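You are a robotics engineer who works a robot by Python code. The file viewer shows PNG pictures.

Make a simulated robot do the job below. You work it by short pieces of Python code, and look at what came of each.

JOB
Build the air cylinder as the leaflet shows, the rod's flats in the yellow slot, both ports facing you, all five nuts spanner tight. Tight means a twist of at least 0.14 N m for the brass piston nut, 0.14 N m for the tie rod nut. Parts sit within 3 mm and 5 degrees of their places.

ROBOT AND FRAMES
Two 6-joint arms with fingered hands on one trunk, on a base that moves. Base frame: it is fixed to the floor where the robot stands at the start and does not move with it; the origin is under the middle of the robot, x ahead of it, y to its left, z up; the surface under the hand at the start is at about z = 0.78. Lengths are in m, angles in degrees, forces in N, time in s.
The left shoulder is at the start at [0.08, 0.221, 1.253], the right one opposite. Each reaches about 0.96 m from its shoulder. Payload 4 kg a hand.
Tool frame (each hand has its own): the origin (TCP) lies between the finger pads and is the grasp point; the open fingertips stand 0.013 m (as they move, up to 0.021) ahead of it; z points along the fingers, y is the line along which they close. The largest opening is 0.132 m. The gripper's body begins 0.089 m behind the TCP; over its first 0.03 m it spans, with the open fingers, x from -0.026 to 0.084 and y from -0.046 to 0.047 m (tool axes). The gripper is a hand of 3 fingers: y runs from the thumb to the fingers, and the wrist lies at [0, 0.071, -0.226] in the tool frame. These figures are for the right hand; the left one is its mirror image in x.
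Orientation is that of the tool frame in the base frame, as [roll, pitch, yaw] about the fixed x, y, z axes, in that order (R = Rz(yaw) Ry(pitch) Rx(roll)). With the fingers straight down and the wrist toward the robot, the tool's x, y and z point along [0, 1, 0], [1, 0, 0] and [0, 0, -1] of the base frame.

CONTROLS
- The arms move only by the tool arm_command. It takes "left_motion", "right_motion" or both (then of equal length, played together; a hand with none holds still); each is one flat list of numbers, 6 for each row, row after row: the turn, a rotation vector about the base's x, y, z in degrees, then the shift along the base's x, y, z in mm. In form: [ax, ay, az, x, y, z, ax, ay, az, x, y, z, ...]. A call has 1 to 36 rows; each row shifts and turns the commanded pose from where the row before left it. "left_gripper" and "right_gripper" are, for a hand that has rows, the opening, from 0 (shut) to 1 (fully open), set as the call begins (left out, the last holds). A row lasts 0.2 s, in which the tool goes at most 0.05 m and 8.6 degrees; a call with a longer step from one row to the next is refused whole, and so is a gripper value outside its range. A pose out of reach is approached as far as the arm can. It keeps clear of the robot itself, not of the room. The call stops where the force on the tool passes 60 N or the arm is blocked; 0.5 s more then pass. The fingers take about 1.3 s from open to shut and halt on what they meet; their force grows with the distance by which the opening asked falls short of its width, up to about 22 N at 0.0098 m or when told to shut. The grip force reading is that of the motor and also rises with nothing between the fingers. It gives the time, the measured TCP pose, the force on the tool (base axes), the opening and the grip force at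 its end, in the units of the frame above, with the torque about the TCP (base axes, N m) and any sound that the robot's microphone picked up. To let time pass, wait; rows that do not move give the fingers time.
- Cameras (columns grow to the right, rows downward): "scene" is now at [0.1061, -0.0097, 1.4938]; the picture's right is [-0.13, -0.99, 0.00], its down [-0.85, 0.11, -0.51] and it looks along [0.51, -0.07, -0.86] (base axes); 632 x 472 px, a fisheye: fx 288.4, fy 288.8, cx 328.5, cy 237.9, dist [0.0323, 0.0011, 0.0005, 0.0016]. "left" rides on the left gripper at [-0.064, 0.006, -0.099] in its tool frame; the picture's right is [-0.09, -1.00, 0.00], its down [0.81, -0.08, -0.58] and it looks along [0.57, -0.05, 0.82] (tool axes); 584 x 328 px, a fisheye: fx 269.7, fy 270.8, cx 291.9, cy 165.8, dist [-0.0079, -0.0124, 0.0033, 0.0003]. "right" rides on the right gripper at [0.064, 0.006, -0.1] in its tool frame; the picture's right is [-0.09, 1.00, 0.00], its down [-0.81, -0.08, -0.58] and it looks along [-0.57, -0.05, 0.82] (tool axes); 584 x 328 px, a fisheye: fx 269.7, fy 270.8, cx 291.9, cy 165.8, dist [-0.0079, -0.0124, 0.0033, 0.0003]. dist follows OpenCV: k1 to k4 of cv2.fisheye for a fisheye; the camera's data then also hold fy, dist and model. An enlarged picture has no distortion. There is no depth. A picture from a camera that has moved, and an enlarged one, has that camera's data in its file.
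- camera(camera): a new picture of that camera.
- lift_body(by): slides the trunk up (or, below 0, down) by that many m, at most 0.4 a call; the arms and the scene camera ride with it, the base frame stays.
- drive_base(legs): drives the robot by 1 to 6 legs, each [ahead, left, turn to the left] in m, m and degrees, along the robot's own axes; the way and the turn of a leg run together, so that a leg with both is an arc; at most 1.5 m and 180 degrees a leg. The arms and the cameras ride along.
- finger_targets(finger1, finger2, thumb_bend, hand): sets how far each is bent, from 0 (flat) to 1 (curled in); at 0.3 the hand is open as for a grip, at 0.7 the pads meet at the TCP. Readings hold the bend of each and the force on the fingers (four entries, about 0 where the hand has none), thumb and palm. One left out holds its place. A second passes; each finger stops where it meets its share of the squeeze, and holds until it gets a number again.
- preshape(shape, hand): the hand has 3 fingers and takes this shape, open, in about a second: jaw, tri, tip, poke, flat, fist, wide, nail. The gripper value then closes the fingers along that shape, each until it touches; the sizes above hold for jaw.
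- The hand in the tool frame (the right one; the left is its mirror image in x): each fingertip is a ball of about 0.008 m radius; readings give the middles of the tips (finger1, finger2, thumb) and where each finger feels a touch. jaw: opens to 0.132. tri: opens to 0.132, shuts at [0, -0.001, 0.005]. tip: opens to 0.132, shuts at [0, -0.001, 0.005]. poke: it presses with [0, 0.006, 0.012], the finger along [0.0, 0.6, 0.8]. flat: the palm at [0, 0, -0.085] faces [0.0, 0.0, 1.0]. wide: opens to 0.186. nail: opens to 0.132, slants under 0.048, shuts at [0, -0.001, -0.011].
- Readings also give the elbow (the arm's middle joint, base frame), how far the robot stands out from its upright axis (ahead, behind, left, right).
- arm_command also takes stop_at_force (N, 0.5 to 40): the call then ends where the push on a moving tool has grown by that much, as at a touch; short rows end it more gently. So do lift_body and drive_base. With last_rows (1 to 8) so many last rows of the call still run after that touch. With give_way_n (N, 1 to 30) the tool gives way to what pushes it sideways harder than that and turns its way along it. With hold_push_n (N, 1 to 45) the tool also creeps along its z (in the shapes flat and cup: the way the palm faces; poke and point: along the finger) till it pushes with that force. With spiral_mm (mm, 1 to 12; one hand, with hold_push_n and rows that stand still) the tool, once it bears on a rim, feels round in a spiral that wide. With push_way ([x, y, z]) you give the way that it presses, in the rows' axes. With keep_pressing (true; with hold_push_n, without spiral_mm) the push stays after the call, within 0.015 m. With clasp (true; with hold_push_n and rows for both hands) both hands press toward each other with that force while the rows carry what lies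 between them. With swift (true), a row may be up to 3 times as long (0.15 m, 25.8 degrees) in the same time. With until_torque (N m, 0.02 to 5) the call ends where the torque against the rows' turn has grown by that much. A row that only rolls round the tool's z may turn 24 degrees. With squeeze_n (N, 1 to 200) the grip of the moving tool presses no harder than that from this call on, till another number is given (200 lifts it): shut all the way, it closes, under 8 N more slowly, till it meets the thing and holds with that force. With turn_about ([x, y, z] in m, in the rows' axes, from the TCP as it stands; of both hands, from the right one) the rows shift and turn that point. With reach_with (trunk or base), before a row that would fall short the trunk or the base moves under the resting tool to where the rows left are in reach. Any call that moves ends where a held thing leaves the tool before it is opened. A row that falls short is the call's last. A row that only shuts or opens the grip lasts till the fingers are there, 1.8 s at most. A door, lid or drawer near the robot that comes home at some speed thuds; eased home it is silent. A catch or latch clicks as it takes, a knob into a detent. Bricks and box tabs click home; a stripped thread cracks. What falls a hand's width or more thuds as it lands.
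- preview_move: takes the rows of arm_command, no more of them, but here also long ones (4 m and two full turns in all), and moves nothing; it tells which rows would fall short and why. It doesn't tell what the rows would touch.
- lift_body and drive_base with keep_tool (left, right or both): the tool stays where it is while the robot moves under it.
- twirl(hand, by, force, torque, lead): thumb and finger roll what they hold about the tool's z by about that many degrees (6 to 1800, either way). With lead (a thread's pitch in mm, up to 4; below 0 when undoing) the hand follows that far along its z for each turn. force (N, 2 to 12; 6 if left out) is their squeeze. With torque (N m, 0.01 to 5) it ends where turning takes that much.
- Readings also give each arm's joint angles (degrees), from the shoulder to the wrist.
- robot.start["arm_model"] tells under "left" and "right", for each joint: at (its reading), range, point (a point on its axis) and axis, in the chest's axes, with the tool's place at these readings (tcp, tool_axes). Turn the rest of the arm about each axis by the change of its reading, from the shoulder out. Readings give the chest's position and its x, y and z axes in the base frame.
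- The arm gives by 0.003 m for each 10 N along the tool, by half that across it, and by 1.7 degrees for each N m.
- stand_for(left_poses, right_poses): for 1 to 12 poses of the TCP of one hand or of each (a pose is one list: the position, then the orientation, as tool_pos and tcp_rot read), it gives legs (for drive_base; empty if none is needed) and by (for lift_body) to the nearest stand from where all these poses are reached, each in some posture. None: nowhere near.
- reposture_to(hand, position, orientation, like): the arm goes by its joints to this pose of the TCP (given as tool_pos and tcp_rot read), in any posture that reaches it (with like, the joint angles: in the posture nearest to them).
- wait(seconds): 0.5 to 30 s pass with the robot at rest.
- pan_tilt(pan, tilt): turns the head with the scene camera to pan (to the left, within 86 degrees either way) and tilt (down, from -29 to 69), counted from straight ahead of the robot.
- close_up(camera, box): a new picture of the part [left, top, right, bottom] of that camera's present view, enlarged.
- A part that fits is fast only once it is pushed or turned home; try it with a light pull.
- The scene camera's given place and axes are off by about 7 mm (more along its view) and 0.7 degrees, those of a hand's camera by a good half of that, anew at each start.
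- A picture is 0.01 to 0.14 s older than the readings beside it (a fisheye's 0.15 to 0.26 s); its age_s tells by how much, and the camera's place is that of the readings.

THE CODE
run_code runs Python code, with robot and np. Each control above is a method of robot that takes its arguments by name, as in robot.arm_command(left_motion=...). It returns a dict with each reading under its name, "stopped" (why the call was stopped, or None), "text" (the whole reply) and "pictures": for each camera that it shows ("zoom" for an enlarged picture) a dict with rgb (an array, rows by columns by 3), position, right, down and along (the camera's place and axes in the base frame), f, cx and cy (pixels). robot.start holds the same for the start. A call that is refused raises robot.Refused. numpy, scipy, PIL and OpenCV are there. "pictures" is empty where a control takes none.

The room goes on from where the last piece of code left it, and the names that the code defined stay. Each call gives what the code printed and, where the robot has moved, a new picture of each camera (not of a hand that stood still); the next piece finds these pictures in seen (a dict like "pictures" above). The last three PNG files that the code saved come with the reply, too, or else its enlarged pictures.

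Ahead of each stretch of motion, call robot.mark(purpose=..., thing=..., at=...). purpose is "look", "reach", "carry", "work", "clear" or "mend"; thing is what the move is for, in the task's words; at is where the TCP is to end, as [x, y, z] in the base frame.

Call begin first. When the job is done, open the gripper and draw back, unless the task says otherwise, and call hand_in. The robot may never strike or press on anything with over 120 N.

Request:
begin()

```text
The code runs in /workdir/runs/start0.
clock: 0.0
left_tool_pos: [0.7324, 0.221, 0.8684]
left_tcp_rot: [122.8, 0.0, 90.0]
left_force: [0.1, 0.5, -0.2]
left_moment: [0.02, -0.01, -0.05]
left_opening: 0.1319
left_finger_force: 0.1
left_shape: jaw
left_bend: [0.3, 0.3, 0.3]
left_finger forces: [0.0, 0.0, 0.0, 0.0, 0.0, 0.0]
left_fingertips: [[-0.0117, 0.0738, 0.0051], [0.0119, 0.074, 0.0047], [-0.0001, -0.0754, 0.0034]]
left_joint angles: [0.0, 22.7, 0.0, 95.8, 0.0, -101.1, 0.0]
left_elbow: [0.2607, 0.2182, 0.922]
right_tool_pos: [0.2403, -0.2418, 1.305]
right_tcp_rot: [180.0, 0.0, 90.0]
right_force: [0.3, -0.1, -0.7]
right_moment: [0.0, 0.02, 0.01]
right_opening: 0.1319
right_finger_force: 0.1
right_shape: jaw
right_bend: [0.3, 0.3, 0.3]
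right_finger forces: [0.0, 0.0, 0.0, 0.0, 0.0, 0.0]
right_fingertips: [[0.0119, 0.0739, 0.0047], [-0.012, 0.0745, 0.0042], [-0.0003, -0.0752, 0.0032]]
right_joint angles: [5.3, 79.4, 0.0, 132.6, 3.6, 108.3, -3.0]
right_elbow: [0.4509, -0.256, 1.2211]
trunk travel left (down, up): [-0.506, 0.334]
robot x, y, heading: [0.0003, 0.0036, 0.1]
stands out: [0.788, 0.29, 0.292, 0.31]
chest position: [0.0036, 0.0001, 1.2529]
chest axes: [[1.0, 0.0, -0.003], [0.0, 1.0, 0.0001], [0.003, -0.0001, 1.0]]
head pan, tilt: [-7.5, 58.9]
at 0 s; pictures: scene, right, left
```

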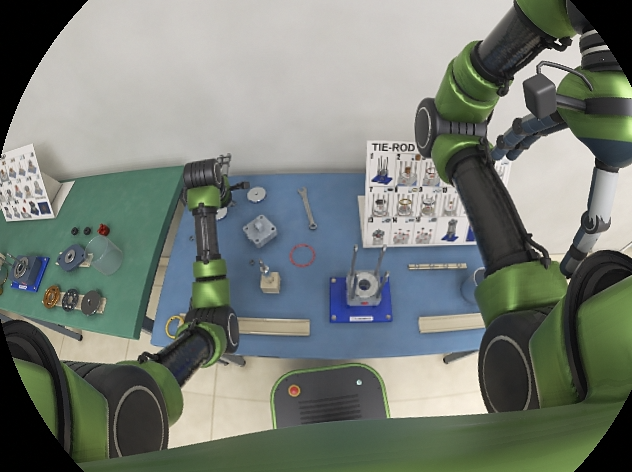

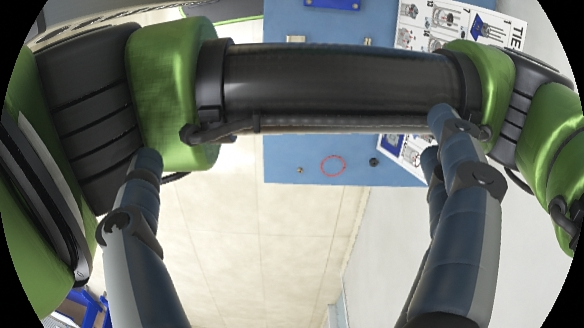

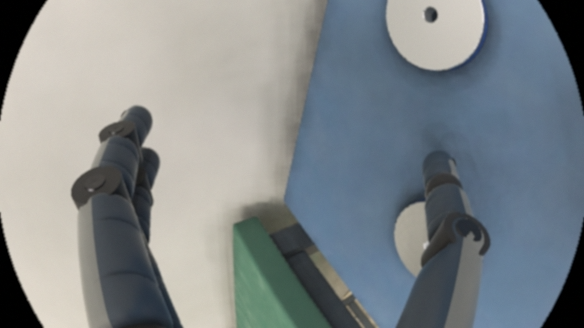

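```python
print(robot.start.keys())
print(robot.start['arm_model'])
for k,v in robot.start['pictures'].items():
    print(k,{a:b for a,b in v.items() if a!='rgb'}, v['rgb'].shape)
r=robot.close_up(camera='scene',box=[355,135,515,255])
print(r['text'])
r=robot.close_up(camera='scene',box=[160,170,340,305])
r=robot.close_up(camera='scene',box=[320,225,500,360])
```

```text
dict_keys(['stopped', 'text', 'clock', 'left_tool_pos', 'left_tcp_rot', 'left_force', 'left_moment', 'left_opening', 'left_finger_force', 'left_shape', 'left_bend', 'left_finger forces', 'left_fingertips', 'left_joint angles', 'left_elbow', 'right_tool_pos', 'right_tcp_rot', 'right_force', 'right_moment', 'right_opening', 'right_finger_force', 'right_shape', 'right_bend', 'right_finger forces', 'right_fingertips', 'right_joint angles', 'right_elbow', 'trunk travel left (down, up)', 'robot x, y, heading', 'stands out', 'chest position', 'chest axes', 'head pan, tilt', 'pictures', 'arm_model'])
{'left': {'at': [0.0, 22.68, 0.0, 95.8, 0.0, -101.08, 0.0], 'range': [[-107.0, 107.0], [-66.0, 124.0], [0.0, 0.0], [2.0, 147.0], [-164.0, 164.0], [-115.0, 115.0], [-172.0, 172.0]], 'point': [[0.0759, 0.221, 0.1039], [0.0762, 0.221, 0.0003], [0.1199, 0.221, -0.1033], [0.2569, 0.2209, -0.3305], [0.3711, 0.2209, -0.3113], [0.5752, 0.221, -0.1998], [0.5963, 0.221, -0.2665]], 'axis': [[-0.003, 0.0001, 1.0], [0.0, -1.0, 0.0001], [0.0, 0.0, 0.0], [0.0, -1.0, 0.0001], [-0.8775, -0.0001, -0.4796], [0.0, -1.0, 0.0001], [-0.302, 0.0001, 0.9533]], 'slides': [False, False, False, False, False, False, False], 'tcp': [0.7277, 0.221, -0.3804], 'tool_axes': [[0.0, 1.0, -0.0001], [0.5362, 0.0001, 0.8441], [0.8441, 0.0, -0.5362]]}, 'right': {'at': [5.32, 79.36, 0.0, 132.59, 3.58, 108.27, -2.96], 'range': [[-107.0, 107.0], [-66.0, 124.0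], [0.0, 0.0], [2.0, 147.0], [-164.0, 164.0], [-115.0, 115.0], [-172.0, 172.0]], 'point': [[0.0759, -0.2207, 0.104], [0.0762, -0.2207, 0.0004], [0.1864, -0.2309, -0.02], [0.4503, -0.2555, -0.0304], [0.4243, -0.2531, 0.0825], [0.3012, -0.2417, 0.2794], [0.2565, -0.2417, 0.2256]], 'axis': [[0.003, -0.0001, -1.0], [-0.0928, -0.9957, -0.0002], [0.0, 0.0, 0.0], [-0.0928, -0.9957, -0.0002], [-0.5295, 0.0492, 0.8469], [-0.0399, -0.9987, 0.0331], [-0.6387, 0.0, -0.7694]], 'slides': [False, False, False, False, False, False, False], 'tcp': [0.2317, -0.2417, 0.0534], 'tool_axes': [[0.0002, 1.0, -0.0001], [1.0, -0.0002, 0.0053], [0.0053, -0.0001, -1.0]]}}
scene {'position': array([ 0.1061, -0.0097,  1.4938]), 'right': array([-1.312e-01, -9.914e-01,  3.000e-04]), 'down': array([-0.8501,  0.1124, -0.5145]), 'along': array([ 0.51  , -0.0678, -0.8575]), 'f': 288.4, 'cx': 328.5, 'cy': 237.9, 'fy': 288.8, 'dist': array([0.0323, 0.0011, 0.0005, 0.0016]), 'model': 'fisheye', 'age_s': 0.226} (472, 632, 3)
right {'position': array([ 0.2449, -0.1768,  1.4043]), 'right': array([ 9.957e-01, -9.320e-02, -4.000e-04]), 'down': array([-0.0761, -0.8148,  0.5747]), 'along': array([-0.054 , -0.5721, -0.8184]), 'f': 269.7, 'cx': 291.9, 'cy': 165.8, 'fy': 270.8, 'dist': array([-0.0079, -0.0124,  0.0033,  0.0003]), 'model': 'fisheye', 'age_s': 0.157} (328, 584, 3)
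left {'position': array([0.6517, 0.1567, 0.9262]), 'right': array([-0.5392, -0.093 , -0.8371]), 'down': array([-0.5253,  0.814 ,  0.2479]), 'along': array([ 0.6583,  0.5733, -0.4877]), 'f': 269.7, 'cx': 291.9, 'cy': 165.8, 'fy': 270.8, 'dist': array([-0.0079, -0.0124,  0.0033,  0.0003]), 'model': 'fisheye', 'age_s': 0.236} (328, 584, 3)
3.20 times; it has an f, cx and cy of its own
at 0 s; pictures: 002_zoom.png, 003_zoom.png, 004_zoom.png
```

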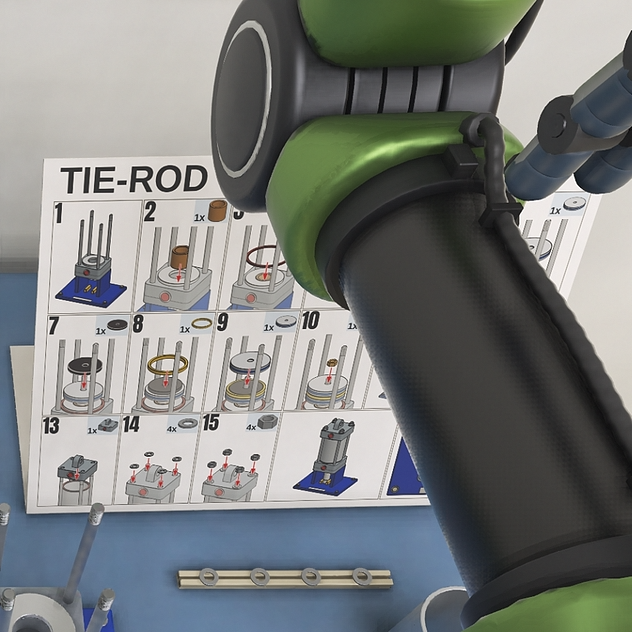

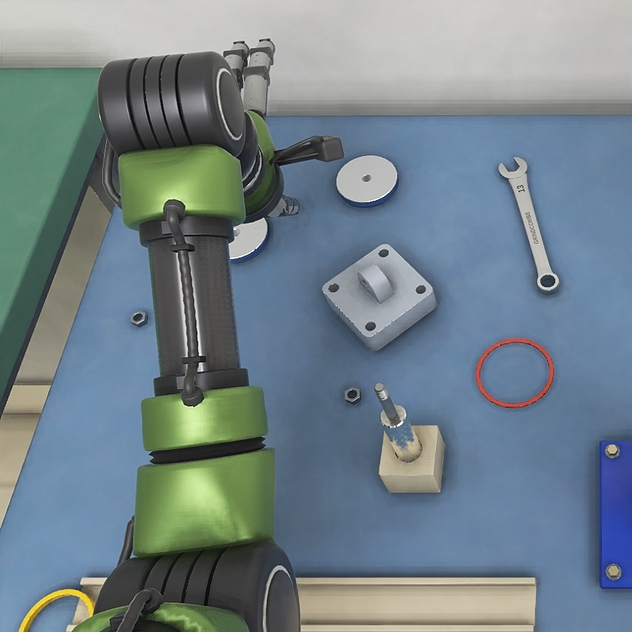

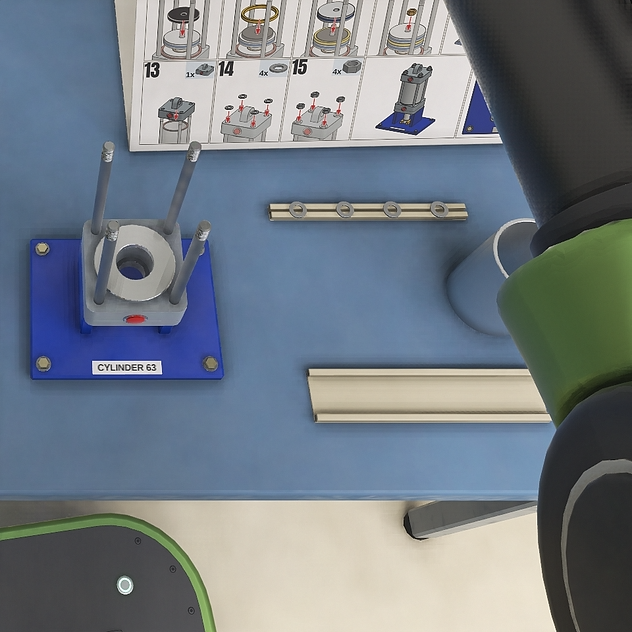

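```python
r=robot.close_up(camera='right',box=[255,0,535,200])
print({a:b for a,b in r['pictures']['zoom'].items() if a!='rgb'}, r['pictures']['zoom']['rgb'].shape)
r=robot.close_up(camera='right',box=[280,120,440,200])
r=robot.close_up(camera='scene',box=[365,150,445,250])
```

```text
{'position': array([ 0.2449, -0.1768,  1.4043]), 'right': array([ 9.957e-01, -9.320e-02, -4.000e-04]), 'down': array([-0.0761, -0.8148,  0.5747]), 'along': array([-0.054 , -0.5721, -0.8184]), 'f': 317.0, 'cx': 50.3, 'cy': 443.9, 'age_s': 0.157} (584, 584, 3)
at 0 s; pictures: 005_zoom.png, 006_zoom.png, 007_zoom.png
```

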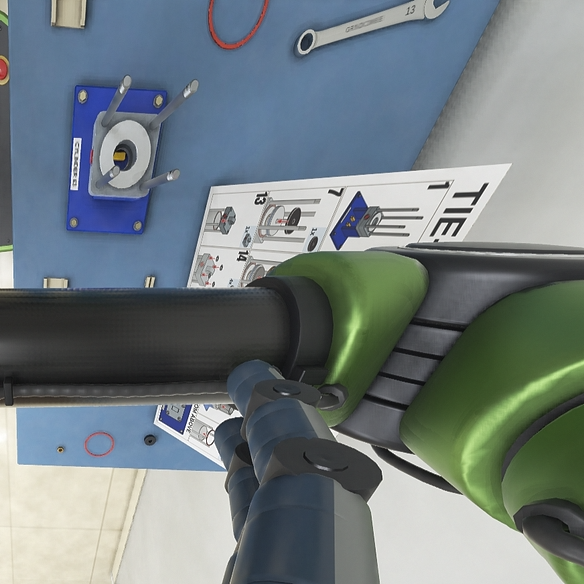

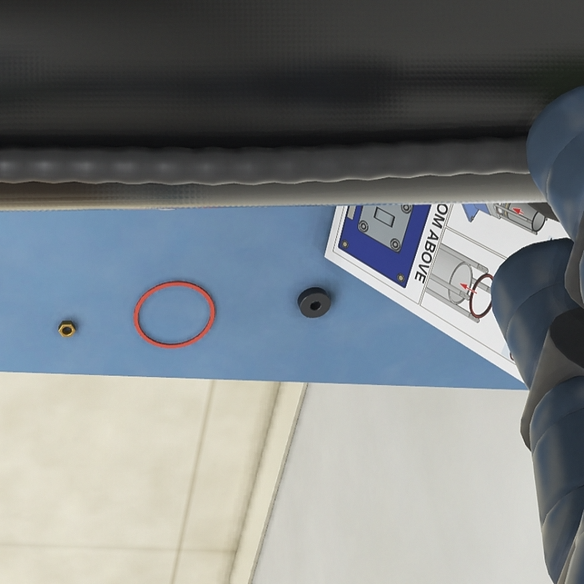

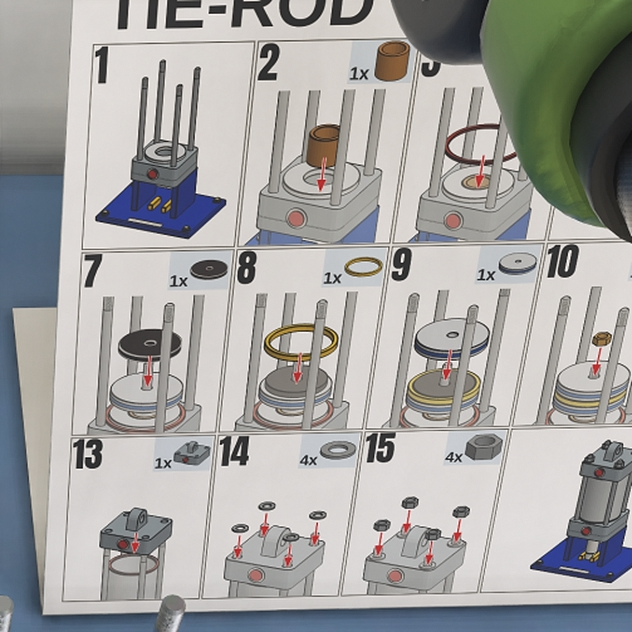

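```python
import numpy as np, cv2, json, time
from scipy.spatial.transform import Rotation as Rot
from scipy.optimize import least_squares
from PIL import Image, ImageDraw
np.set_printoptions(precision=4, suppress=True, linewidth=160)
def camR(p):
    R=np.array([p['right'],p['down'],p['along']],float).T
    U,_,Vt=np.linalg.svd(R); return U@Vt
def ray(p,u,v):
    fx=p['f']; fy=p.get('fy',fx)
    x=(u-p['cx'])/fx; y=(v-p['cy'])/fy
    if p.get('model')=='fisheye':
        k=p['dist']; td=np.hypot(x,y); t=td
        for _ in range(30):
            f=t*(1+k[0]*t**2+k[1]*t**4+k[2]*t**6+k[3]*t**8)-td
            df=1+3*k[0]*t**2+5*k[1]*t**4+7*k[2]*t**6+9*k[3]*t**8
            t-=f/df
        s=np.sin(t)/max(td,1e-9); d=np.array([x*s,y*s,np.cos(t)])
    else:
        d=np.array([x,y,1.]); d/=np.linalg.norm(d)
    return camR(p)@d
def hit(p,u,v,z):
    d=ray(p,u,v); o=np.array(p['position']); return o+d*(z-o[2])/d[2]
def proj(p,P):
    P=np.asarray(P,float); q=(P-np.array(p['position']))@camR(p)
    fx=p['f']; fy=p.get('fy',fx)
    if p.get('model')=='fisheye':
        k=p['dist']; r=np.hypot(q[...,0],q[...,1]); t=np.arctan2(r,q[...,2])
        td=t*(1+k[0]*t**2+k[1]*t**4+k[2]*t**6+k[3]*t**8); s=td/np.maximum(r,1e-12)
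        return np.stack([p['cx']+fx*q[...,0]*s,p['cy']+fy*q[...,1]*s],-1)
    return np.stack([p['cx']+fx*q[...,0]/q[...,2],p['cy']+fy*q[...,1]/q[...,2]],-1)
def tri(obs):
    A=np.zeros((3,3));b=np.zeros(3)
    for p,u,v in obs:
        d=ray(p,u,v);M=np.eye(3)-np.outer(d,d);A+=M;b+=M@np.array(p['position'])
    X=np.linalg.solve(A,b)
    res=[np.linalg.norm(np.cross(X-np.array(p['position']),ray(p,u,v))) for p,u,v in obs]
    return X,np.array(res)
def Rrpy(rpy): return Rot.from_euler('xyz',rpy,degrees=True).as_matrix()
def rpy(R): return Rot.from_matrix(R).as_euler('xyz',degrees=True)
AM=robot.start['arm_model']
def fk(hand,q,allpts=False):
    m=AM[hand]; R=np.eye(3); t=np.zeros(3); pts=[]
    for i in range(7):
        a=np.array(m['axis'][i]); p=np.array(m['point'][i])
        pts.append(R@p+t)
        if np.linalg.norm(a)<0.5: continue
        Ri=Rot.from_rotvec(a/np.linalg.norm(a)*np.radians(q[i]-m['at'][i])).as_matrix()
        ti=p-Ri@p
        t=R@ti+t; R=R@Ri
    P=R@np.array(m['tcp'])+t; RR=R@np.array(m['tool_axes']).T
    if allpts: return P,RR,np.array(pts)
    return P,RR
S0=robot.start
sc0=S0['pictures']['scene']
for n,(u,v) in dict(base=(361,298),oring=(302,256),rod=(269,283),cap=(259,231),disc=(257,194),disc2=(222,211),spanner=(308,208),washers=(438,266),tube=(475,292),yellow=(175,326),nut=(252,263),nut2=(191,235),edge=(330,358),back=(330,173)).items():
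    print(n,hit(sc0,u,v,0.78))
rc0=S0['pictures']['right']
for n,(u,v) in dict(brass=(300,170),oring2=(333,166),black=(373,162)).items():
    print(n,hit(rc0,u,v,0.78))
for h in ['left','right']:
    P,R,pts=fk(h,S0[h+'_joint angles'],True)
    print(h,P+np.array(S0['chest position']),rpy(R)); print(pts)
```

```text
base [ 0.3388 -0.1261  0.78  ]
oring [0.482  0.0149 0.78  ]
rod [0.4116 0.111  0.78  ]
cap [0.5815 0.1362 0.78  ]
disc [0.7269 0.1436 0.78  ]
disc2 [0.6749 0.2592 0.78  ]
spanner [ 0.6457 -0.0174  0.78  ]
washers [ 0.3971 -0.3636  0.78  ]
tube [ 0.3002 -0.4526  0.78  ]
yellow [0.3102 0.3815 0.78  ]
nut [0.4775 0.1574 0.78  ]
nut2 [0.5973 0.3578 0.78  ]
edge [ 0.1958 -0.0254  0.78  ]
back [ 0.7844 -0.1049  0.78  ]
brass [ 0.2255 -0.63    0.78  ]
oring2 [ 0.3204 -0.6248  0.78  ]
black [ 0.4383 -0.6217  0.78  ]
left [0.7314 0.2211 0.8727] [122.4251   0.0053  90.0015]
[[ 0.0759  0.221   0.1039]
 [ 0.0762  0.221   0.0003]
 [ 0.1199  0.221  -0.1033]
 [ 0.257   0.2209 -0.3304]
 [ 0.3712  0.2209 -0.3112]
 [ 0.5753  0.221  -0.1996]
 [ 0.5964  0.221  -0.2663]]
right [ 0.2354 -0.2415  1.3063] [179.6176  -0.0033  90.0572]
[[ 0.0759 -0.2207  0.104 ]
 [ 0.0762 -0.2207  0.0004]
 [ 0.1864 -0.2309 -0.0199]
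 [ 0.4503 -0.2554 -0.0301]
 [ 0.4242 -0.253   0.0827]
 [ 0.301  -0.2416  0.2795]
 [ 0.2563 -0.2416  0.2257]]
at 0 s; pictures: none, as the robot has not moved
```

```python
IDX=[0,1,3,4,5,6]
def ik(hand,P,R,q0,chest=None):
    chest=np.array(chest if chest is not None else S0['chest position'])
    rng=np.array(AM[hand]['range'])[IDX]
    def f(x):
        q=np.zeros(7);q[IDX]=x
        p,r=fk(hand,q)
        return np.r_[(p+chest-P)*1000,Rot.from_matrix(r@R.T).as_rotvec(degrees=True)*3]
    x0=np.clip(np.array(q0,float)[IDX],rng[:,0]+1e-3,rng[:,1]-1e-3)
    s=least_squares(f,x0,bounds=(rng[:,0],rng[:,1]),max_nfev=60)
    q=np.zeros(7);q[IDX]=s.x
    return q,np.linalg.norm(s.fun)
def ikall(hand,P,R,chest=None,n=14):
    rs=np.random.RandomState(0); rng=np.array(AM[hand]['range']); out=[]
    for i in range(n):
        q0=rs.uniform(rng[:,0]*0.8,rng[:,1]*0.8)
        q,e=ik(hand,np.array(P),R,q0,chest)
        if e<1 and not any(np.abs(q-o).max()<2 for o in out): out.append(q)
    return out
def Rdown(yaw): return Rrpy([180,0,yaw])
for hand,P in [('right',[0.36,-0.126,0.95]),('right',[0.33,-0.55,0.80]),('left',[0.36,-0.126,0.95]),('left',[0.58,0.136,0.8]),('left',[0.72,0.14,0.8])]:
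    for yaw in [0,90,180,-90]:
        print(hand,P,yaw,[np.round(q).tolist() for q in ikall(hand,P,Rdown(yaw))])
```

```text
right [0.36, -0.126, 0.95] 0 []
right [0.36, -0.126, 0.95] 90 []
right [0.36, -0.126, 0.95] 180 []
right [0.36, -0.126, 0.95] -90 []
right [0.33, -0.55, 0.8] 0 []
right [0.33, -0.55, 0.8] 90 []
right [0.33, -0.55, 0.8] 180 [[46.0, 1.0, 0.0, 120.0, 153.0, 90.0, 36.0], [46.0, 1.0, 0.0, 120.0, -27.0, -90.0, -144.0]]
right [0.33, -0.55, 0.8] -90 [[62.0, 4.0, 0.0, 117.0, -145.0, 98.0, -49.0], [62.0, 4.0, 0.0, 117.0, 35.0, -98.0, 131.0]]
left [0.36, -0.126, 0.95] 0 []
left [0.36, -0.126, 0.95] 90 []
left [0.36, -0.126, 0.95] 180 [[-45.0, 21.0, 0.0, 125.0, -150.0, 112.0, -26.0], [-45.0, 21.0, 0.0, 125.0, 30.0, -112.0, 154.0]]
left [0.36, -0.126, 0.95] -90 []
left [0.58, 0.136, 0.8] 0 []
left [0.58, 0.136, 0.8] 90 []
left [0.58, 0.136, 0.8] 180 [[-2.0, 21.0, 0.0, 93.0, -138.0, 107.0, -73.0], [-2.0, 21.0, 0.0, 93.0, 42.0, -107.0, 107.0]]
left [0.58, 0.136, 0.8] -90 [[-11.0, 12.0, 0.0, 106.0, -7.0, -79.0, -170.0]]
left [0.72, 0.14, 0.8] 0 [[-13.0, 51.0, 0.0, 42.0, -40.0, -101.0, -82.0], [-13.0, 51.0, 0.0, 42.0, 140.0, 101.0, 98.0]]
left [0.72, 0.14, 0.8] 90 []
left [0.72, 0.14, 0.8] 180 [[-1.0, 46.0, 0.0, 51.0, -140.0, 95.0, -85.0], [-1.0, 46.0, 0.0, 51.0, 40.0, -95.0, 95.0]]
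left [0.72, 0.14, 0.8] -90 [[-8.0, 33.0, 0.0, 74.0, -6.0, -68.0, -172.0]]
at 0 s; pictures: none, as the robot has not moved
```

```python
# zero-configuration model & analytic IK
def zero_model(hand):
    P,R,pts=fk(hand,np.zeros(7),True)
    m=AM[hand]; Rr=np.eye(3); axes=[]
    for i in range(7):
        a=np.array(m['axis'][i]); axes.append(Rr@a)
        if np.linalg.norm(a)<0.5: continue
        Rr=Rr@Rot.from_rotvec(a/np.linalg.norm(a)*np.radians(-m['at'][i])).as_matrix()
    return P,R,pts,np.array(axes)
for h in ['left','right']:
    P,R,pts,ax=zero_model(h); print(h,P);print(R);print(pts);print(ax)
```

```text
left [ 0.17    0.2209 -0.9346]
[[ 0.      0.7641  0.6451]
 [ 1.      0.0001 -0.    ]
 [-0.0001  0.6451 -0.7641]]
[[ 0.0759  0.221   0.1039]
 [ 0.0762  0.221   0.0003]
 [ 0.0766  0.221  -0.1121]
 [ 0.1154  0.2209 -0.3746]
 [ 0.0778  0.2209 -0.4841]
 [ 0.0785  0.2209 -0.7167]
 [ 0.0787  0.2209 -0.7867]]
[[-0.003   0.0001  1.    ]
 [ 0.     -1.      0.0001]
 [ 0.      0.      0.    ]
 [ 0.     -1.      0.0001]
 [-0.0031  0.      1.    ]
 [-0.     -1.      0.0001]
 [-0.0031  0.0001  1.    ]]
right [ 0.1699 -0.2207 -0.9347]
[[ 0.0002  0.7641  0.6451]
 [ 1.     -0.0002 -0.0001]
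 [-0.      0.6451 -0.7641]]
[[ 0.0759 -0.2207  0.104 ]
 [ 0.0762 -0.2207  0.0004]
 [ 0.0766 -0.2206 -0.1121]
 [ 0.1153 -0.2207 -0.3745]
 [ 0.0777 -0.2207 -0.4842]
 [ 0.0784 -0.2207 -0.7166]
 [ 0.0786 -0.2207 -0.7866]]
[[ 0.003  -0.0001 -1.    ]
 [-0.0001 -1.      0.0001]
 [ 0.      0.      0.    ]
 [-0.0001 -1.      0.0001]
 [ 0.0031 -0.0001 -1.    ]
 [-0.0002 -1.      0.    ]
 [ 0.003  -0.0001 -1.    ]]
at 0 s; pictures: none, as the robot has not moved
```

```python
def Rz(a): c,s=np.cos(np.radians(a)),np.sin(np.radians(a)); return np.array([[c,-s,0],[s,c,0],[0,0,1]])
def Ry(a): c,s=np.cos(np.radians(a)),np.sin(np.radians(a)); return np.array([[c,0,s],[0,1,0],[-s,0,c]])
def Rx(a): c,s=np.cos(np.radians(a)),np.sin(np.radians(a)); return np.array([[1,0,0],[0,c,-s],[0,s,c]])
R0T=np.array([[0,0.7661,0.6428],[1,0,0],[0,0.6428,-0.7661]])
WT=np.array([0,0.0707,-0.2255])
UA=np.array([0.038,-0.375]); FA=np.array([-0.038,-0.342])
LO=np.array([-107,-66,0,2,-164,-115,-172.]); HI=np.array([107,124,0,147,164,115,172.])
def aik(hand,P,R,base=(0,0,0),cz=1.253):
    """returns list of (q, margin); base=(x,y,heading)"""
    sg=1 if hand=='left' else -1
    B=Rz(base[2]); P=B.T@(np.array(P)-np.array([base[0],base[1],0])); R=B.T@R
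    W=P+R@WT-np.array([0.0798,sg*0.221,cz])
    a1=np.degrees(np.arctan2(W[1],W[0])); r=np.hypot(W[0],W[1]); z=W[2]
    l1=np.linalg.norm(UA); l2=np.linalg.norm(FA); d=np.hypot(r,z)
    c=(d*d-l1*l1-l2*l2)/(2*l1*l2)
    if abs(c)>1: return []
    b1=np.arctan2(UA[0],-UA[1]); b2=np.arctan2(FA[0],-FA[1])
    e=np.arccos(c); q4=np.degrees(e-b2+b1)
    q2=np.degrees(np.arctan2(r,-z)-np.arctan2(l2*np.sin(e),l1+l2*np.cos(e))-b1)
    M=(Rz(a1)@Ry(-(q2+q4))).T@R@R0T.T   # = Rz(q5)Ry(-q6)Rz(q7)
    out=[]
    for s in (1,-1):
        be=s*np.arccos(np.clip(M[2,2],-1,1))
        a5=np.degrees(np.arctan2(s*M[1,2],s*M[0,2])); a7=np.degrees(np.arctan2(s*M[2,1],-s*M[2,0]))
        q=np.array([sg*a1,q2,0,q4,sg*a5,-np.degrees(be),sg*a7])
        q[0]=a1*sg if hand=='left' else -a1
        mg=np.minimum(q-LO,HI-q)[IDX].min()
        out.append((q,mg))
    return out
for h in ['left','right']:
    print(aik(h,S0[h+'_tool_pos'],Rrpy(S0[h+'_tcp_rot']),base=(0,0,0)),S0[h+'_joint angles'])
def yawmap(hand,P,base=(0,0,0),cz=1.253,mg=3,step=10):
    s=['','']
    for yaw in range(-180,180,step):
        o=aik(hand,P,Rdown(yaw),base,cz)
        for i in range(2):
            s[i]+= '.' if not o or o[i][1]<mg else ('#' if o[i][1]>12 else '+')
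    return s
print(' '*38+'-180     -90      0        90')
for cz in [1.253,1.35,1.45,1.55]:
  for hand,P in [('right',[0.36,-0.126,0.90]),('right',[0.36,-0.126,1.03]),('right',[0.23,-0.63,0.785]),('right',[0.44,-0.62,0.785]),('left',[0.36,-0.126,0.90]),('left',[0.36,-0.126,1.03]),('left',[0.58,0.136,0.8]),('left',[0.72,0.14,0.79]),('left',[0.31,0.38,0.79])]:
    s=yawmap(hand,P,cz=cz); print('%.2f %-5s %-26s'%(cz,hand,P),s[0],' | ',s[1])
```

```text
[(array([   0.    ,   23.0236,    0.    ,   95.0199,    0.    , -100.8425,   -0.    ]), np.float64(14.15746069275201)), (array([   0.    ,   23.0236,    0.    ,   95.0199, -180.    ,  100.8425,  180.    ]), np.float64(-16.0))] [0.0, 22.7, 0.0, 95.8, 0.0, -101.1, 0.0]
[(array([   5.1408,   78.8201,    0.    ,  132.097 , -176.5043, -109.166 ,  177.2065]), np.float64(-12.504303693812261)), (array([  5.1408,  78.8201,   0.    , 132.097 ,   3.4957, 109.166 ,  -2.7935]), np.float64(5.833980622978771))] [5.3, 79.4, 0.0, 132.6, 3.6, 108.3, -3.0]
                                      -180     -90      0        90
1.25 right [0.36, -0.126, 0.9]        ....................................  |  ....................................
1.25 right [0.36, -0.126, 1.03]       ....................................  |  ....................................
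1.25 right [0.23, -0.63, 0.785]       #...#####++...................++####  |  .....++##++...................++###+
1.25 right [0.44, -0.62, 0.785]       ###+..+######+.................++###  |  #+.....++####+.................++###
1.25 left  [0.36, -0.126, 0.9]        +#+...+#++.........................+  |  ++.....+++.........................+
1.25 left  [0.36, -0.126, 1.03]       ....................................  |  ....................................
1.25 left  [0.58, 0.136, 0.8]         +######...######+...................  |  +###++.....++###+...................
1.25 left  [0.72, 0.14, 0.79]         #######+..###########............###  |  #####+.....++########............###
1.25 left  [0.31, 0.38, 0.79]         .....+++++++..++++++................  |  .....++++++....+++++................
1.35 right [0.36, -0.126, 0.9]        ....++++++..+++++++.................  |  ....+++++.....+++++.................
1.35 right [0.36, -0.126, 1.03]       ....................................  |  ....................................
1.35 right [0.23, -0.63, 0.785]       #+.+#######++...............++######  |  .....+#####++...............++#####+
1.35 right [0.44, -0.62, 0.785]       ###+..#########++............++#####  |  #+.....+#######++............++#####
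1.35 left  [0.36, -0.126, 0.9]        ##+..+#####++...................++##  |  ++.....+###++...................++##
1.35 left  [0.36, -0.126, 1.03]       +++...+++...........................  |  ++.....++...........................
1.35 left  [0.58, 0.136, 0.8]         #######+.+########++..............+#  |  #####+.....+######++..............+#
1.35 left  [0.72, 0.14, 0.79]         .######+..#######...................  |  .####++....+#####...................
1.35 left  [0.31, 0.38, 0.79]         ...++#######..#######+..............  |  ...++#####+....+#####+..............
1.45 right [0.36, -0.126, 0.9]        ..+#######+.+######++...............  |  ..+#####+.....+####++...............
1.45 right [0.36, -0.126, 1.03]       .....+++++..++++++..................  |  .....++++.....++++..................
1.45 right [0.23, -0.63, 0.785]       #+.+##########++.........++#########  |  +...++########++.........++########+
1.45 right [0.44, -0.62, 0.785]       ####.+##########.............#######  |  ##+....+########.............#######
1.45 left  [0.36, -0.126, 0.9]        ###+.+#######++...............++####  |  #+.....+#####++...............++####
1.45 left  [0.36, -0.126, 1.03]       ##+...+###++.....................++#  |  ++.....+##++.....................++#
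1.45 left  [0.58, 0.136, 0.8]         #######+.+###########+++++++++++####  |  #####++....+#########++.......++####
1.45 left  [0.72, 0.14, 0.79]         .........+..........................  |  ....................................
1.45 left  [0.31, 0.38, 0.79]         .++#########..#########++...........  |  .++#######+....+#######++...........
1.55 right [0.36, -0.126, 0.9]        +#########+.#########++.............  |  +#######++...+#######++.............
1.55 right [0.36, -0.126, 1.03]       ...+######+.+######+................  |  ...+####+.....+####+................
1.55 right [0.23, -0.63, 0.785]       ##.############...........##########  |  #...###########...........##########
1.55 right [0.44, -0.62, 0.785]       ..##.###............................  |  ..##.+##............................
1.55 left  [0.36, -0.126, 0.9]        ###+.+#########+++.........++#######  |  #+....++#######+++.........++#######
1.55 left  [0.36, -0.126, 1.03]       ###..+######++.................+####  |  ++.....+####++.................+####
1.55 left  [0.58, 0.136, 0.8]         .#######.#######....................  |  .######...######....................
1.55 left  [0.72, 0.14, 0.79]         ....................................  |  ....................................
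1.55 left  [0.31, 0.38, 0.79]         ############++#############++++++++#  |  +##########+..+##########++........+
at 0 s; pictures: none, as the robot has not moved
```

```python
print(' '*50+'-180     -90      0        90')
for base in [(-0.08,-0.05,0),(-0.13,-0.08,0),(-0.18,-0.1,0)]:
 for cz in [1.35,1.45,1.55]:
  for hand,P in [('right',[0.36,-0.126,0.90]),('right',[0.36,-0.126,1.05]),('left',[0.36,-0.126,0.90]),('left',[0.36,-0.126,1.05])]:
    s=yawmap(hand,P,base=base,cz=cz); print('%-18s %.2f %-5s %-20s'%(base,cz,hand,P),s[0],' | ',s[1])
r=robot.close_up(camera='scene',box=[325,235,400,330])
z1=r['pictures']['zoom']
r=robot.close_up(camera='right',box=[295,0,375,30])
z2=r['pictures']['zoom']
r=robot.close_up(camera='scene',box=[150,290,230,350])
```

```text
-180     -90      0        90
(-0.08, -0.05, 0)  1.35 right [0.36, -0.126, 0.9]  ....++####+..+####+.................  |  ....++##+.....++##+.................
(-0.08, -0.05, 0)  1.35 right [0.36, -0.126, 1.05] ....................................  |  ....................................
(-0.08, -0.05, 0)  1.35 left  [0.36, -0.126, 0.9]  ####...+####++...................++#  |  #++.....++##++...................++#
(-0.08, -0.05, 0)  1.35 left  [0.36, -0.126, 1.05] .+++...+++..........................  |  .++.....++..........................
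(-0.08, -0.05, 0)  1.45 right [0.36, -0.126, 0.9]  ..+#######+..#######+...............  |  ..+#####+.....+#####+...............
(-0.08, -0.05, 0)  1.45 right [0.36, -0.126, 1.05] .....++##+...+##++..................  |  .....++#+.....++++..................
(-0.08, -0.05, 0)  1.45 left  [0.36, -0.126, 0.9]  ####+.+#######++...............++###  |  ##+.....+#####++...............++###
(-0.08, -0.05, 0)  1.45 left  [0.36, -0.126, 1.05] ###+...+###++.....................++  |  ##+.....++#++.....................++
(-0.08, -0.05, 0)  1.55 right [0.36, -0.126, 0.9]  +#########+.+#########++...........+  |  +#######++....+#######++...........+
(-0.08, -0.05, 0)  1.55 right [0.36, -0.126, 1.05] ...+######+..######+................  |  ...+####+.....++###+................
(-0.08, -0.05, 0)  1.55 left  [0.36, -0.126, 0.9]  ####+.+##########+++........++######  |  ##++....+########+++........++######
(-0.08, -0.05, 0)  1.55 left  [0.36, -0.126, 1.05] ####+..######++.................++##  |  ##+.....++###++.................++##
(-0.13, -0.08, 0)  1.35 right [0.36, -0.126, 0.9]  ....+#####+..+####++................  |  ....+###+.....++##++................
(-0.13, -0.08, 0)  1.35 right [0.36, -0.126, 1.05] ........++...+++....................  |  ........+.....++....................
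(-0.13, -0.08, 0)  1.35 left  [0.36, -0.126, 0.9]  ####+..+#####++...................+#  |  ##++.....+###++...................+#
(-0.13, -0.08, 0)  1.35 left  [0.36, -0.126, 1.05] .++++...+++.........................  |  .+++.....++.........................
(-0.13, -0.08, 0)  1.45 right [0.36, -0.126, 0.9]  ..+#######+..#######++..............  |  ..+#####+.....++####++..............
(-0.13, -0.08, 0)  1.45 right [0.36, -0.126, 1.05] .....++###+..+###++.................  |  .....++#+.....++#++.................
(-0.13, -0.08, 0)  1.45 left  [0.36, -0.126, 0.9]  #####..+#######++..............++###  |  ##++.....+#####++..............++###
(-0.13, -0.08, 0)  1.45 left  [0.36, -0.126, 1.05] ####+..+####++.....................+  |  ##++.....+##++.....................+
(-0.13, -0.08, 0)  1.55 right [0.36, -0.126, 0.9]  +##########..##########++..........+  |  +########+....+########++..........+
(-0.13, -0.08, 0)  1.55 right [0.36, -0.126, 1.05] ...+######+..+#####++...............  |  ...+####+.....++###++...............
(-0.13, -0.08, 0)  1.55 left  [0.36, -0.126, 0.9]  #####+.###########++++....++++######  |  ###+....+#########+++......+++######
(-0.13, -0.08, 0)  1.55 left  [0.36, -0.126, 1.05] ####+..+######++.................+##  |  ##++.....+####++.................+##
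(-0.18, -0.1, 0)   1.35 right [0.36, -0.126, 0.9]  ...++#####+..+#####++...............  |  ...++###+.....++###++...............
(-0.18, -0.1, 0)   1.35 right [0.36, -0.126, 1.05] .......+++...++++...................  |  .......++.....+++...................
(-0.18, -0.1, 0)   1.35 left  [0.36, -0.126, 0.9]  #####+..+#####++..................+#  |  ###+.....++###++..................+#
(-0.18, -0.1, 0)   1.35 left  [0.36, -0.126, 1.05] .++++...++++........................  |  .+++.....+++........................
(-0.18, -0.1, 0)   1.45 right [0.36, -0.126, 0.9]  .++#######+..########++.............  |  .++#####+.....++#####++.............
(-0.18, -0.1, 0)   1.45 right [0.36, -0.126, 1.05] ....++####+..+####++................  |  ....++##+.....++##++................
(-0.18, -0.1, 0)   1.45 left  [0.36, -0.126, 0.9]  #####+..########++.............++###  |  ###+.....++#####++.............++###
(-0.18, -0.1, 0)   1.45 left  [0.36, -0.126, 1.05] #####+..+####++....................+  |  ###+.....++##++....................+
(-0.18, -0.1, 0)   1.55 right [0.36, -0.126, 0.9]  ###########.+###########+++++++++++#  |  #########+....+#########+++......++#
(-0.18, -0.1, 0)   1.55 right [0.36, -0.126, 1.05] ..++######+..+######++..............  |  ..++####+.....++####++..............
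(-0.18, -0.1, 0)   1.55 left  [0.36, -0.126, 0.9]  #####+.+#############.......########  |  ####+....+##########+.......++######
(-0.18, -0.1, 0)   1.55 left  [0.36, -0.126, 1.05] #####+..#######++................+##  |  ###+.....++####++................+##
at 0 s; pictures: 008_zoom.png, 009_zoom.png, 010_zoom.png
```

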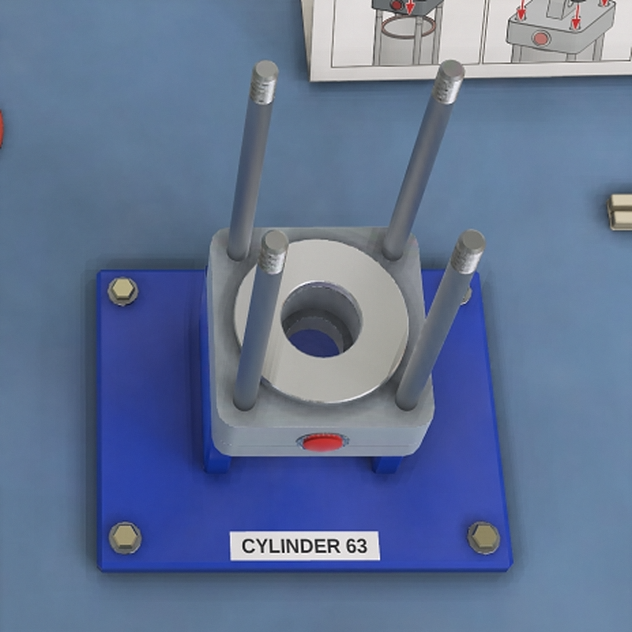

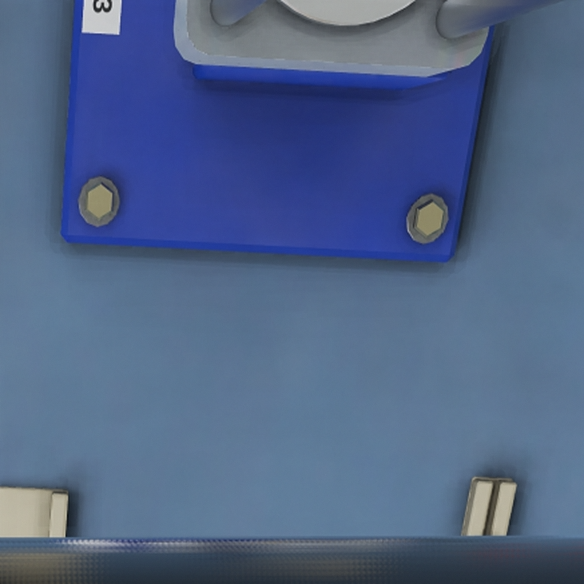

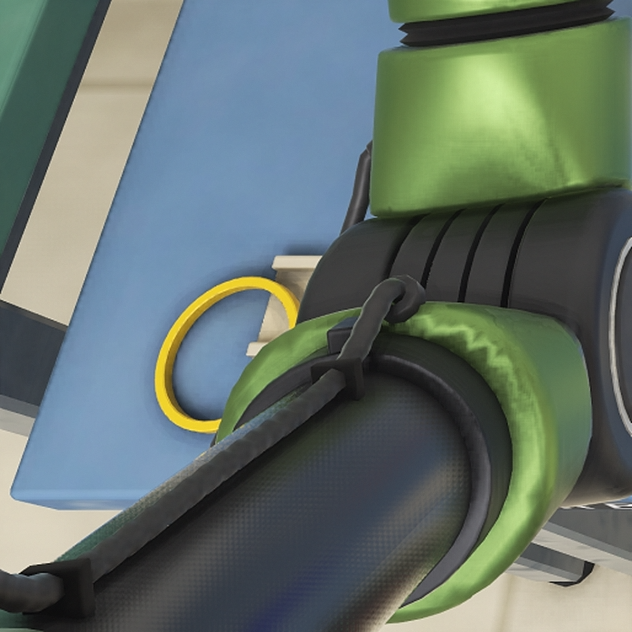

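```python
import pickle, os
Z={}
def zoom(cam,box,name=None):
    r=robot.close_up(camera=cam,box=[float(b) for b in box]); z=r['pictures']['zoom']
    if name: Z[name]=z
    return z
def zoomat(cam,P,half,name=None,pic=None):
    p=pic or CUR[cam]
    u,v=proj(p,P); return zoom(cam,[u-half,v-half,u+half,v+half],name)
def save(img,name,scale=1):
    a=img['rgb'] if isinstance(img,dict) else img
    im=Image.fromarray(np.asarray(a).astype(np.uint8))
    if scale!=1: im=im.resize((int(im.width*scale),int(im.height*scale)),Image.LANCZOS)
    im.save(name)
def mosaic(imgs,name,cols=2):
    ar=[np.asarray(i['rgb'] if isinstance(i,dict) else i) for i in imgs]
    h=max(a.shape[0] for a in ar); w=max(a.shape[1] for a in ar); rows=(len(ar)+cols-1)//cols
    M=np.zeros((rows*h,cols*w,3),np.uint8)
    for i,a in enumerate(ar): M[(i//cols)*h:(i//cols)*h+a.shape[0],(i%cols)*w:(i%cols)*w+a.shape[1]]=a
    Image.fromarray(M).save(name)
CUR=dict(S0['pictures'])
Z['s0_fix']=z1
a=zoom('scene',[240,245,300,305],'s0_rod'); b=zoom('scene',[232,203,287,258],'s0_cap')
c=zoom('scene',[278,180,338,240],'s0_span'); d=zoom('scene',[403,235,473,300],'s0_wash')
mosaic([a,b,c,d],'m1.png')
zoom('scene',[275,230,330,285],'s0_oring'); zoom('scene',[205,175,275,235],'s0_disc')
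try:
    e=zoom('right',[285,-75,375,15],'r0_fix'); save(e,'m2.png')
except Exception as ex: print(ex)
e=zoom('left',[370,0,500,90],'l0_disc'); f=zoom('left',[370,180,480,300],'l0_disc2'); mosaic([e,f],'m3.png')
print({k:(v['f'],v['cx'],v['cy']) for k,v in Z.items()})
```

```text
-75.0 is not a number from 0 to 328
{'s0_fix': (1827.7, 88.8, 18.6), 's0_rod': (2357.6, 811.4, 0.4), 's0_cap': (2357.6, 896.7, 379.0), 's0_span': (2357.6, 487.0, 548.6), 's0_wash': (2200.0, -580.1, 67.6), 's0_oring': (2357.6, 532.3, 152.6), 's0_disc': (2315.2, 1066.3, 598.7), 'l0_disc': (636.3, -195.5, 695.4), 'l0_disc2': (886.7, -264.9, -33.7)}
at 0 s; pictures: m1.png, m3.png
```

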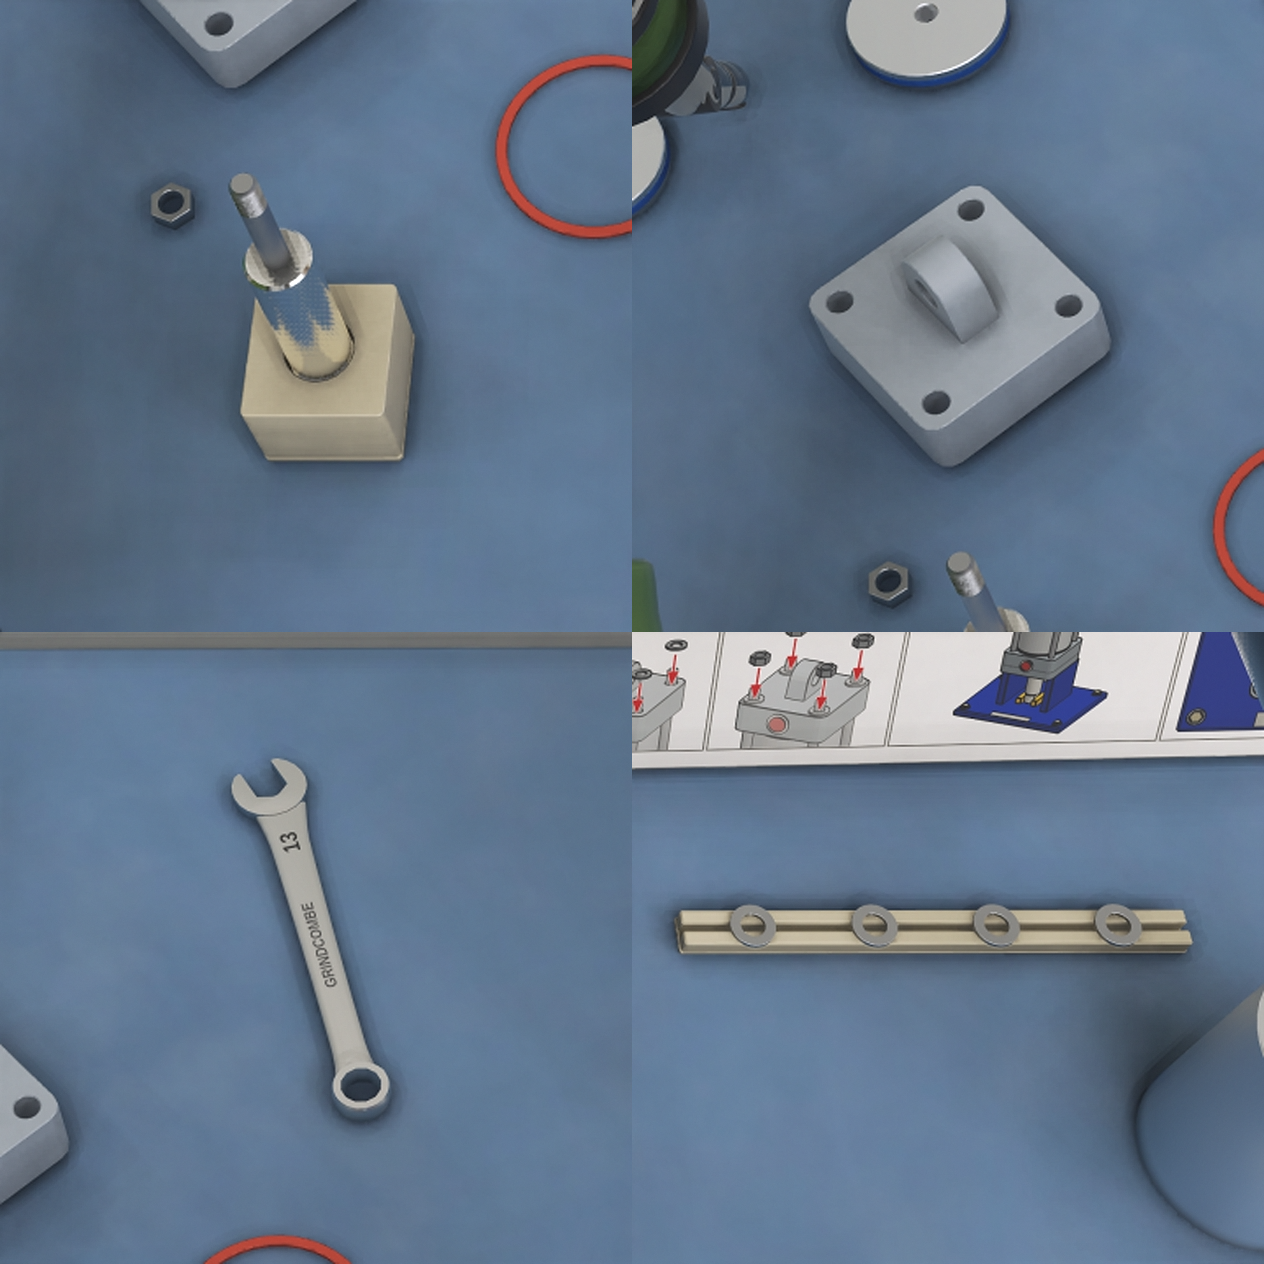

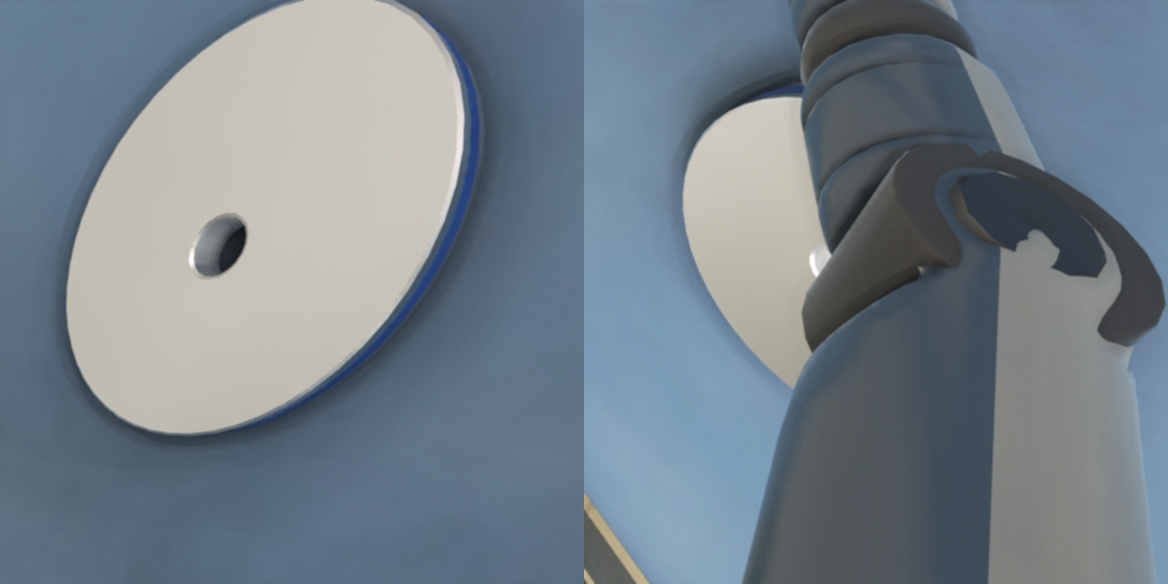

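```python
print(proj(rc0,[0.35,-0.126,0.85]))
for bx in [[270,0,410,20],[250,0,430,20]]:
    try:
        e=zoom('right',bx,'r0_fix%d'%bx[0]); print(e['f'],e['cx'],e['cy'])
    except Exception as ex: print(ex)
```

```text
[343.8173 -25.7245]
905.0 84.8 912.8
687.9 124.3 774.8
at 0 s; pictures: 019_zoom.png, 020_zoom.png
```

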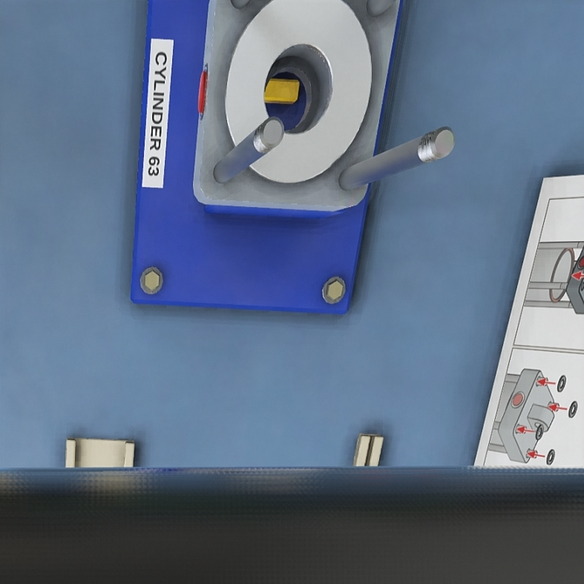

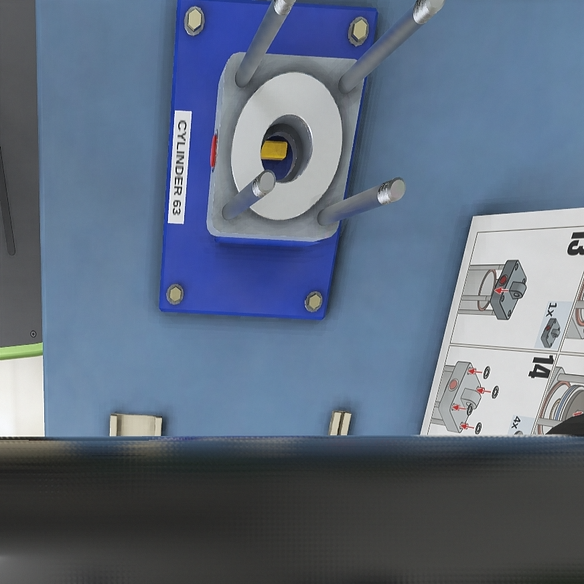

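```python
LAST={'r':S0}
def rd(r,show=True):
    LAST['r']=r
    for k,v in r.get('pictures',{}).items():
        if k!='zoom': CUR[k]=v
    if show:
        print('t',r['clock'],'stopped:',r['stopped'])
    return r
robot.mark(purpose='reach',thing='working stand at the cylinder fixture',at=[0.60,0.14,1.07])
r=rd(robot.lift_body(by=0.2))
r=rd(robot.drive_base(legs=[[-0.13,-0.08,0]]))
print(r['text'])
```

```text
t 1.2 stopped: None
t 6.7 stopped: None
clock: 6.7
left_tool_pos: [0.6044, 0.142, 0.9049]
left_tcp_rot: [122.9, 0.0, 89.8]
left_force: [-0.8, 0.4, 0.8]
left_moment: [-0.02, 0.04, -0.01]
left_opening: 0.1319
left_finger_force: 0.1
left_shape: jaw
left_bend: [0.3, 0.3, 0.29]
left_finger forces: [0.1, 0.0, 0.1, 0.0, 0.8, 0.0]
left_fingertips: [[-0.0117, 0.0738, 0.0051], [0.0119, 0.074, 0.0047], [-0.0003, -0.0753, 0.0039]]
left_touch: [-, -, [-0.0064, -0.0726, 0.0078]]
left_joint angles: [0.0, 22.7, 0.0, 95.9, 0.0, -101.3, -0.1]
left_elbow: [0.1291, 0.1411, 0.9596]
right_tool_pos: [0.1104, -0.3208, 1.3412]
right_tcp_rot: [-179.9, 0.0, 90.0]
right_force: [-0.2, -0.7, 0.6]
right_moment: [0.02, -0.04, 0.03]
right_opening: 0.1319
right_finger_force: 0.0
right_shape: jaw
right_bend: [0.3, 0.3, 0.3]
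right_finger forces: [0.0, 0.0, 0.0, 0.0, 0.0, 0.0]
right_fingertips: [[0.0119, 0.0739, 0.0047], [-0.012, 0.0745, 0.0042], [-0.0003, -0.0752, 0.0032]]
right_joint angles: [5.3, 79.4, 0.0, 132.5, 3.6, 108.2, -3.0]
right_elbow: [0.3246, -0.334, 1.2578]
trunk travel left (down, up): [-0.542, 0.298]
robot x, y, heading: [-0.1255, -0.0809, -0.1]
stands out: [0.788, 0.29, 0.292, 0.31]
chest position: [-0.1247, -0.08, 1.2889]
chest axes: [[1.0, 0.0, -0.003], [0.0, 1.0, 0.0002], [0.003, -0.0002, 1.0]]
head pan, tilt: [-7.5, 58.9]
at 7 s; pictures: scene, right, left
```

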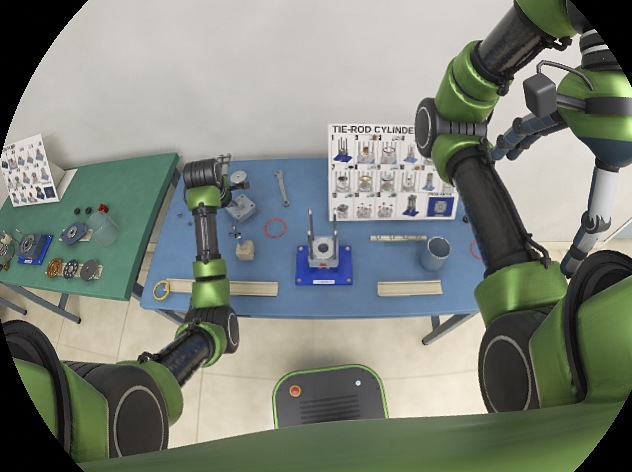

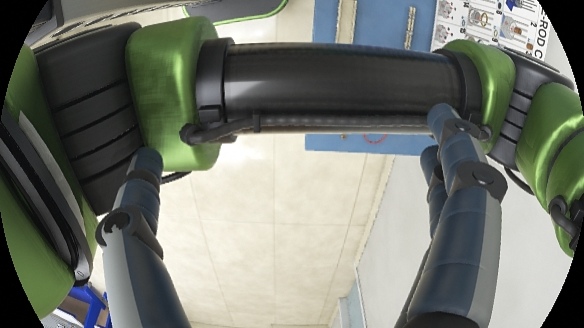

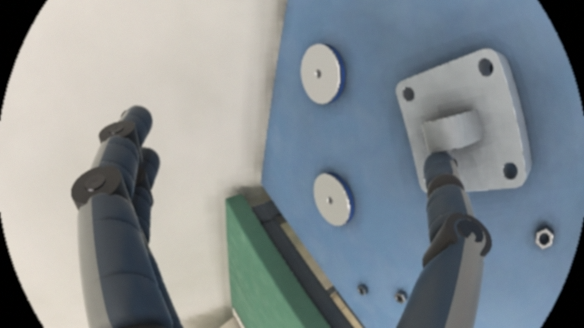

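```python
CUR.update(seen)
a=zoom('scene',[325,120,405,225],'s1_leafL'); b=zoom('scene',[385,125,465,225],'s1_leafR')
mosaic([a,b],'m1.png')
c=zoom('scene',[205,165,275,235],'s1_cap'); d=zoom('left',[385,35,545,205],'l1_cap')
mosaic([c,d],'m2.png')
e=zoom('right',[430,0,560,60],'r1_leaf'); save(e,'m3.png',1.5)
```

```text
at 7 s; pictures: m1.png, m2.png, m3.png
```

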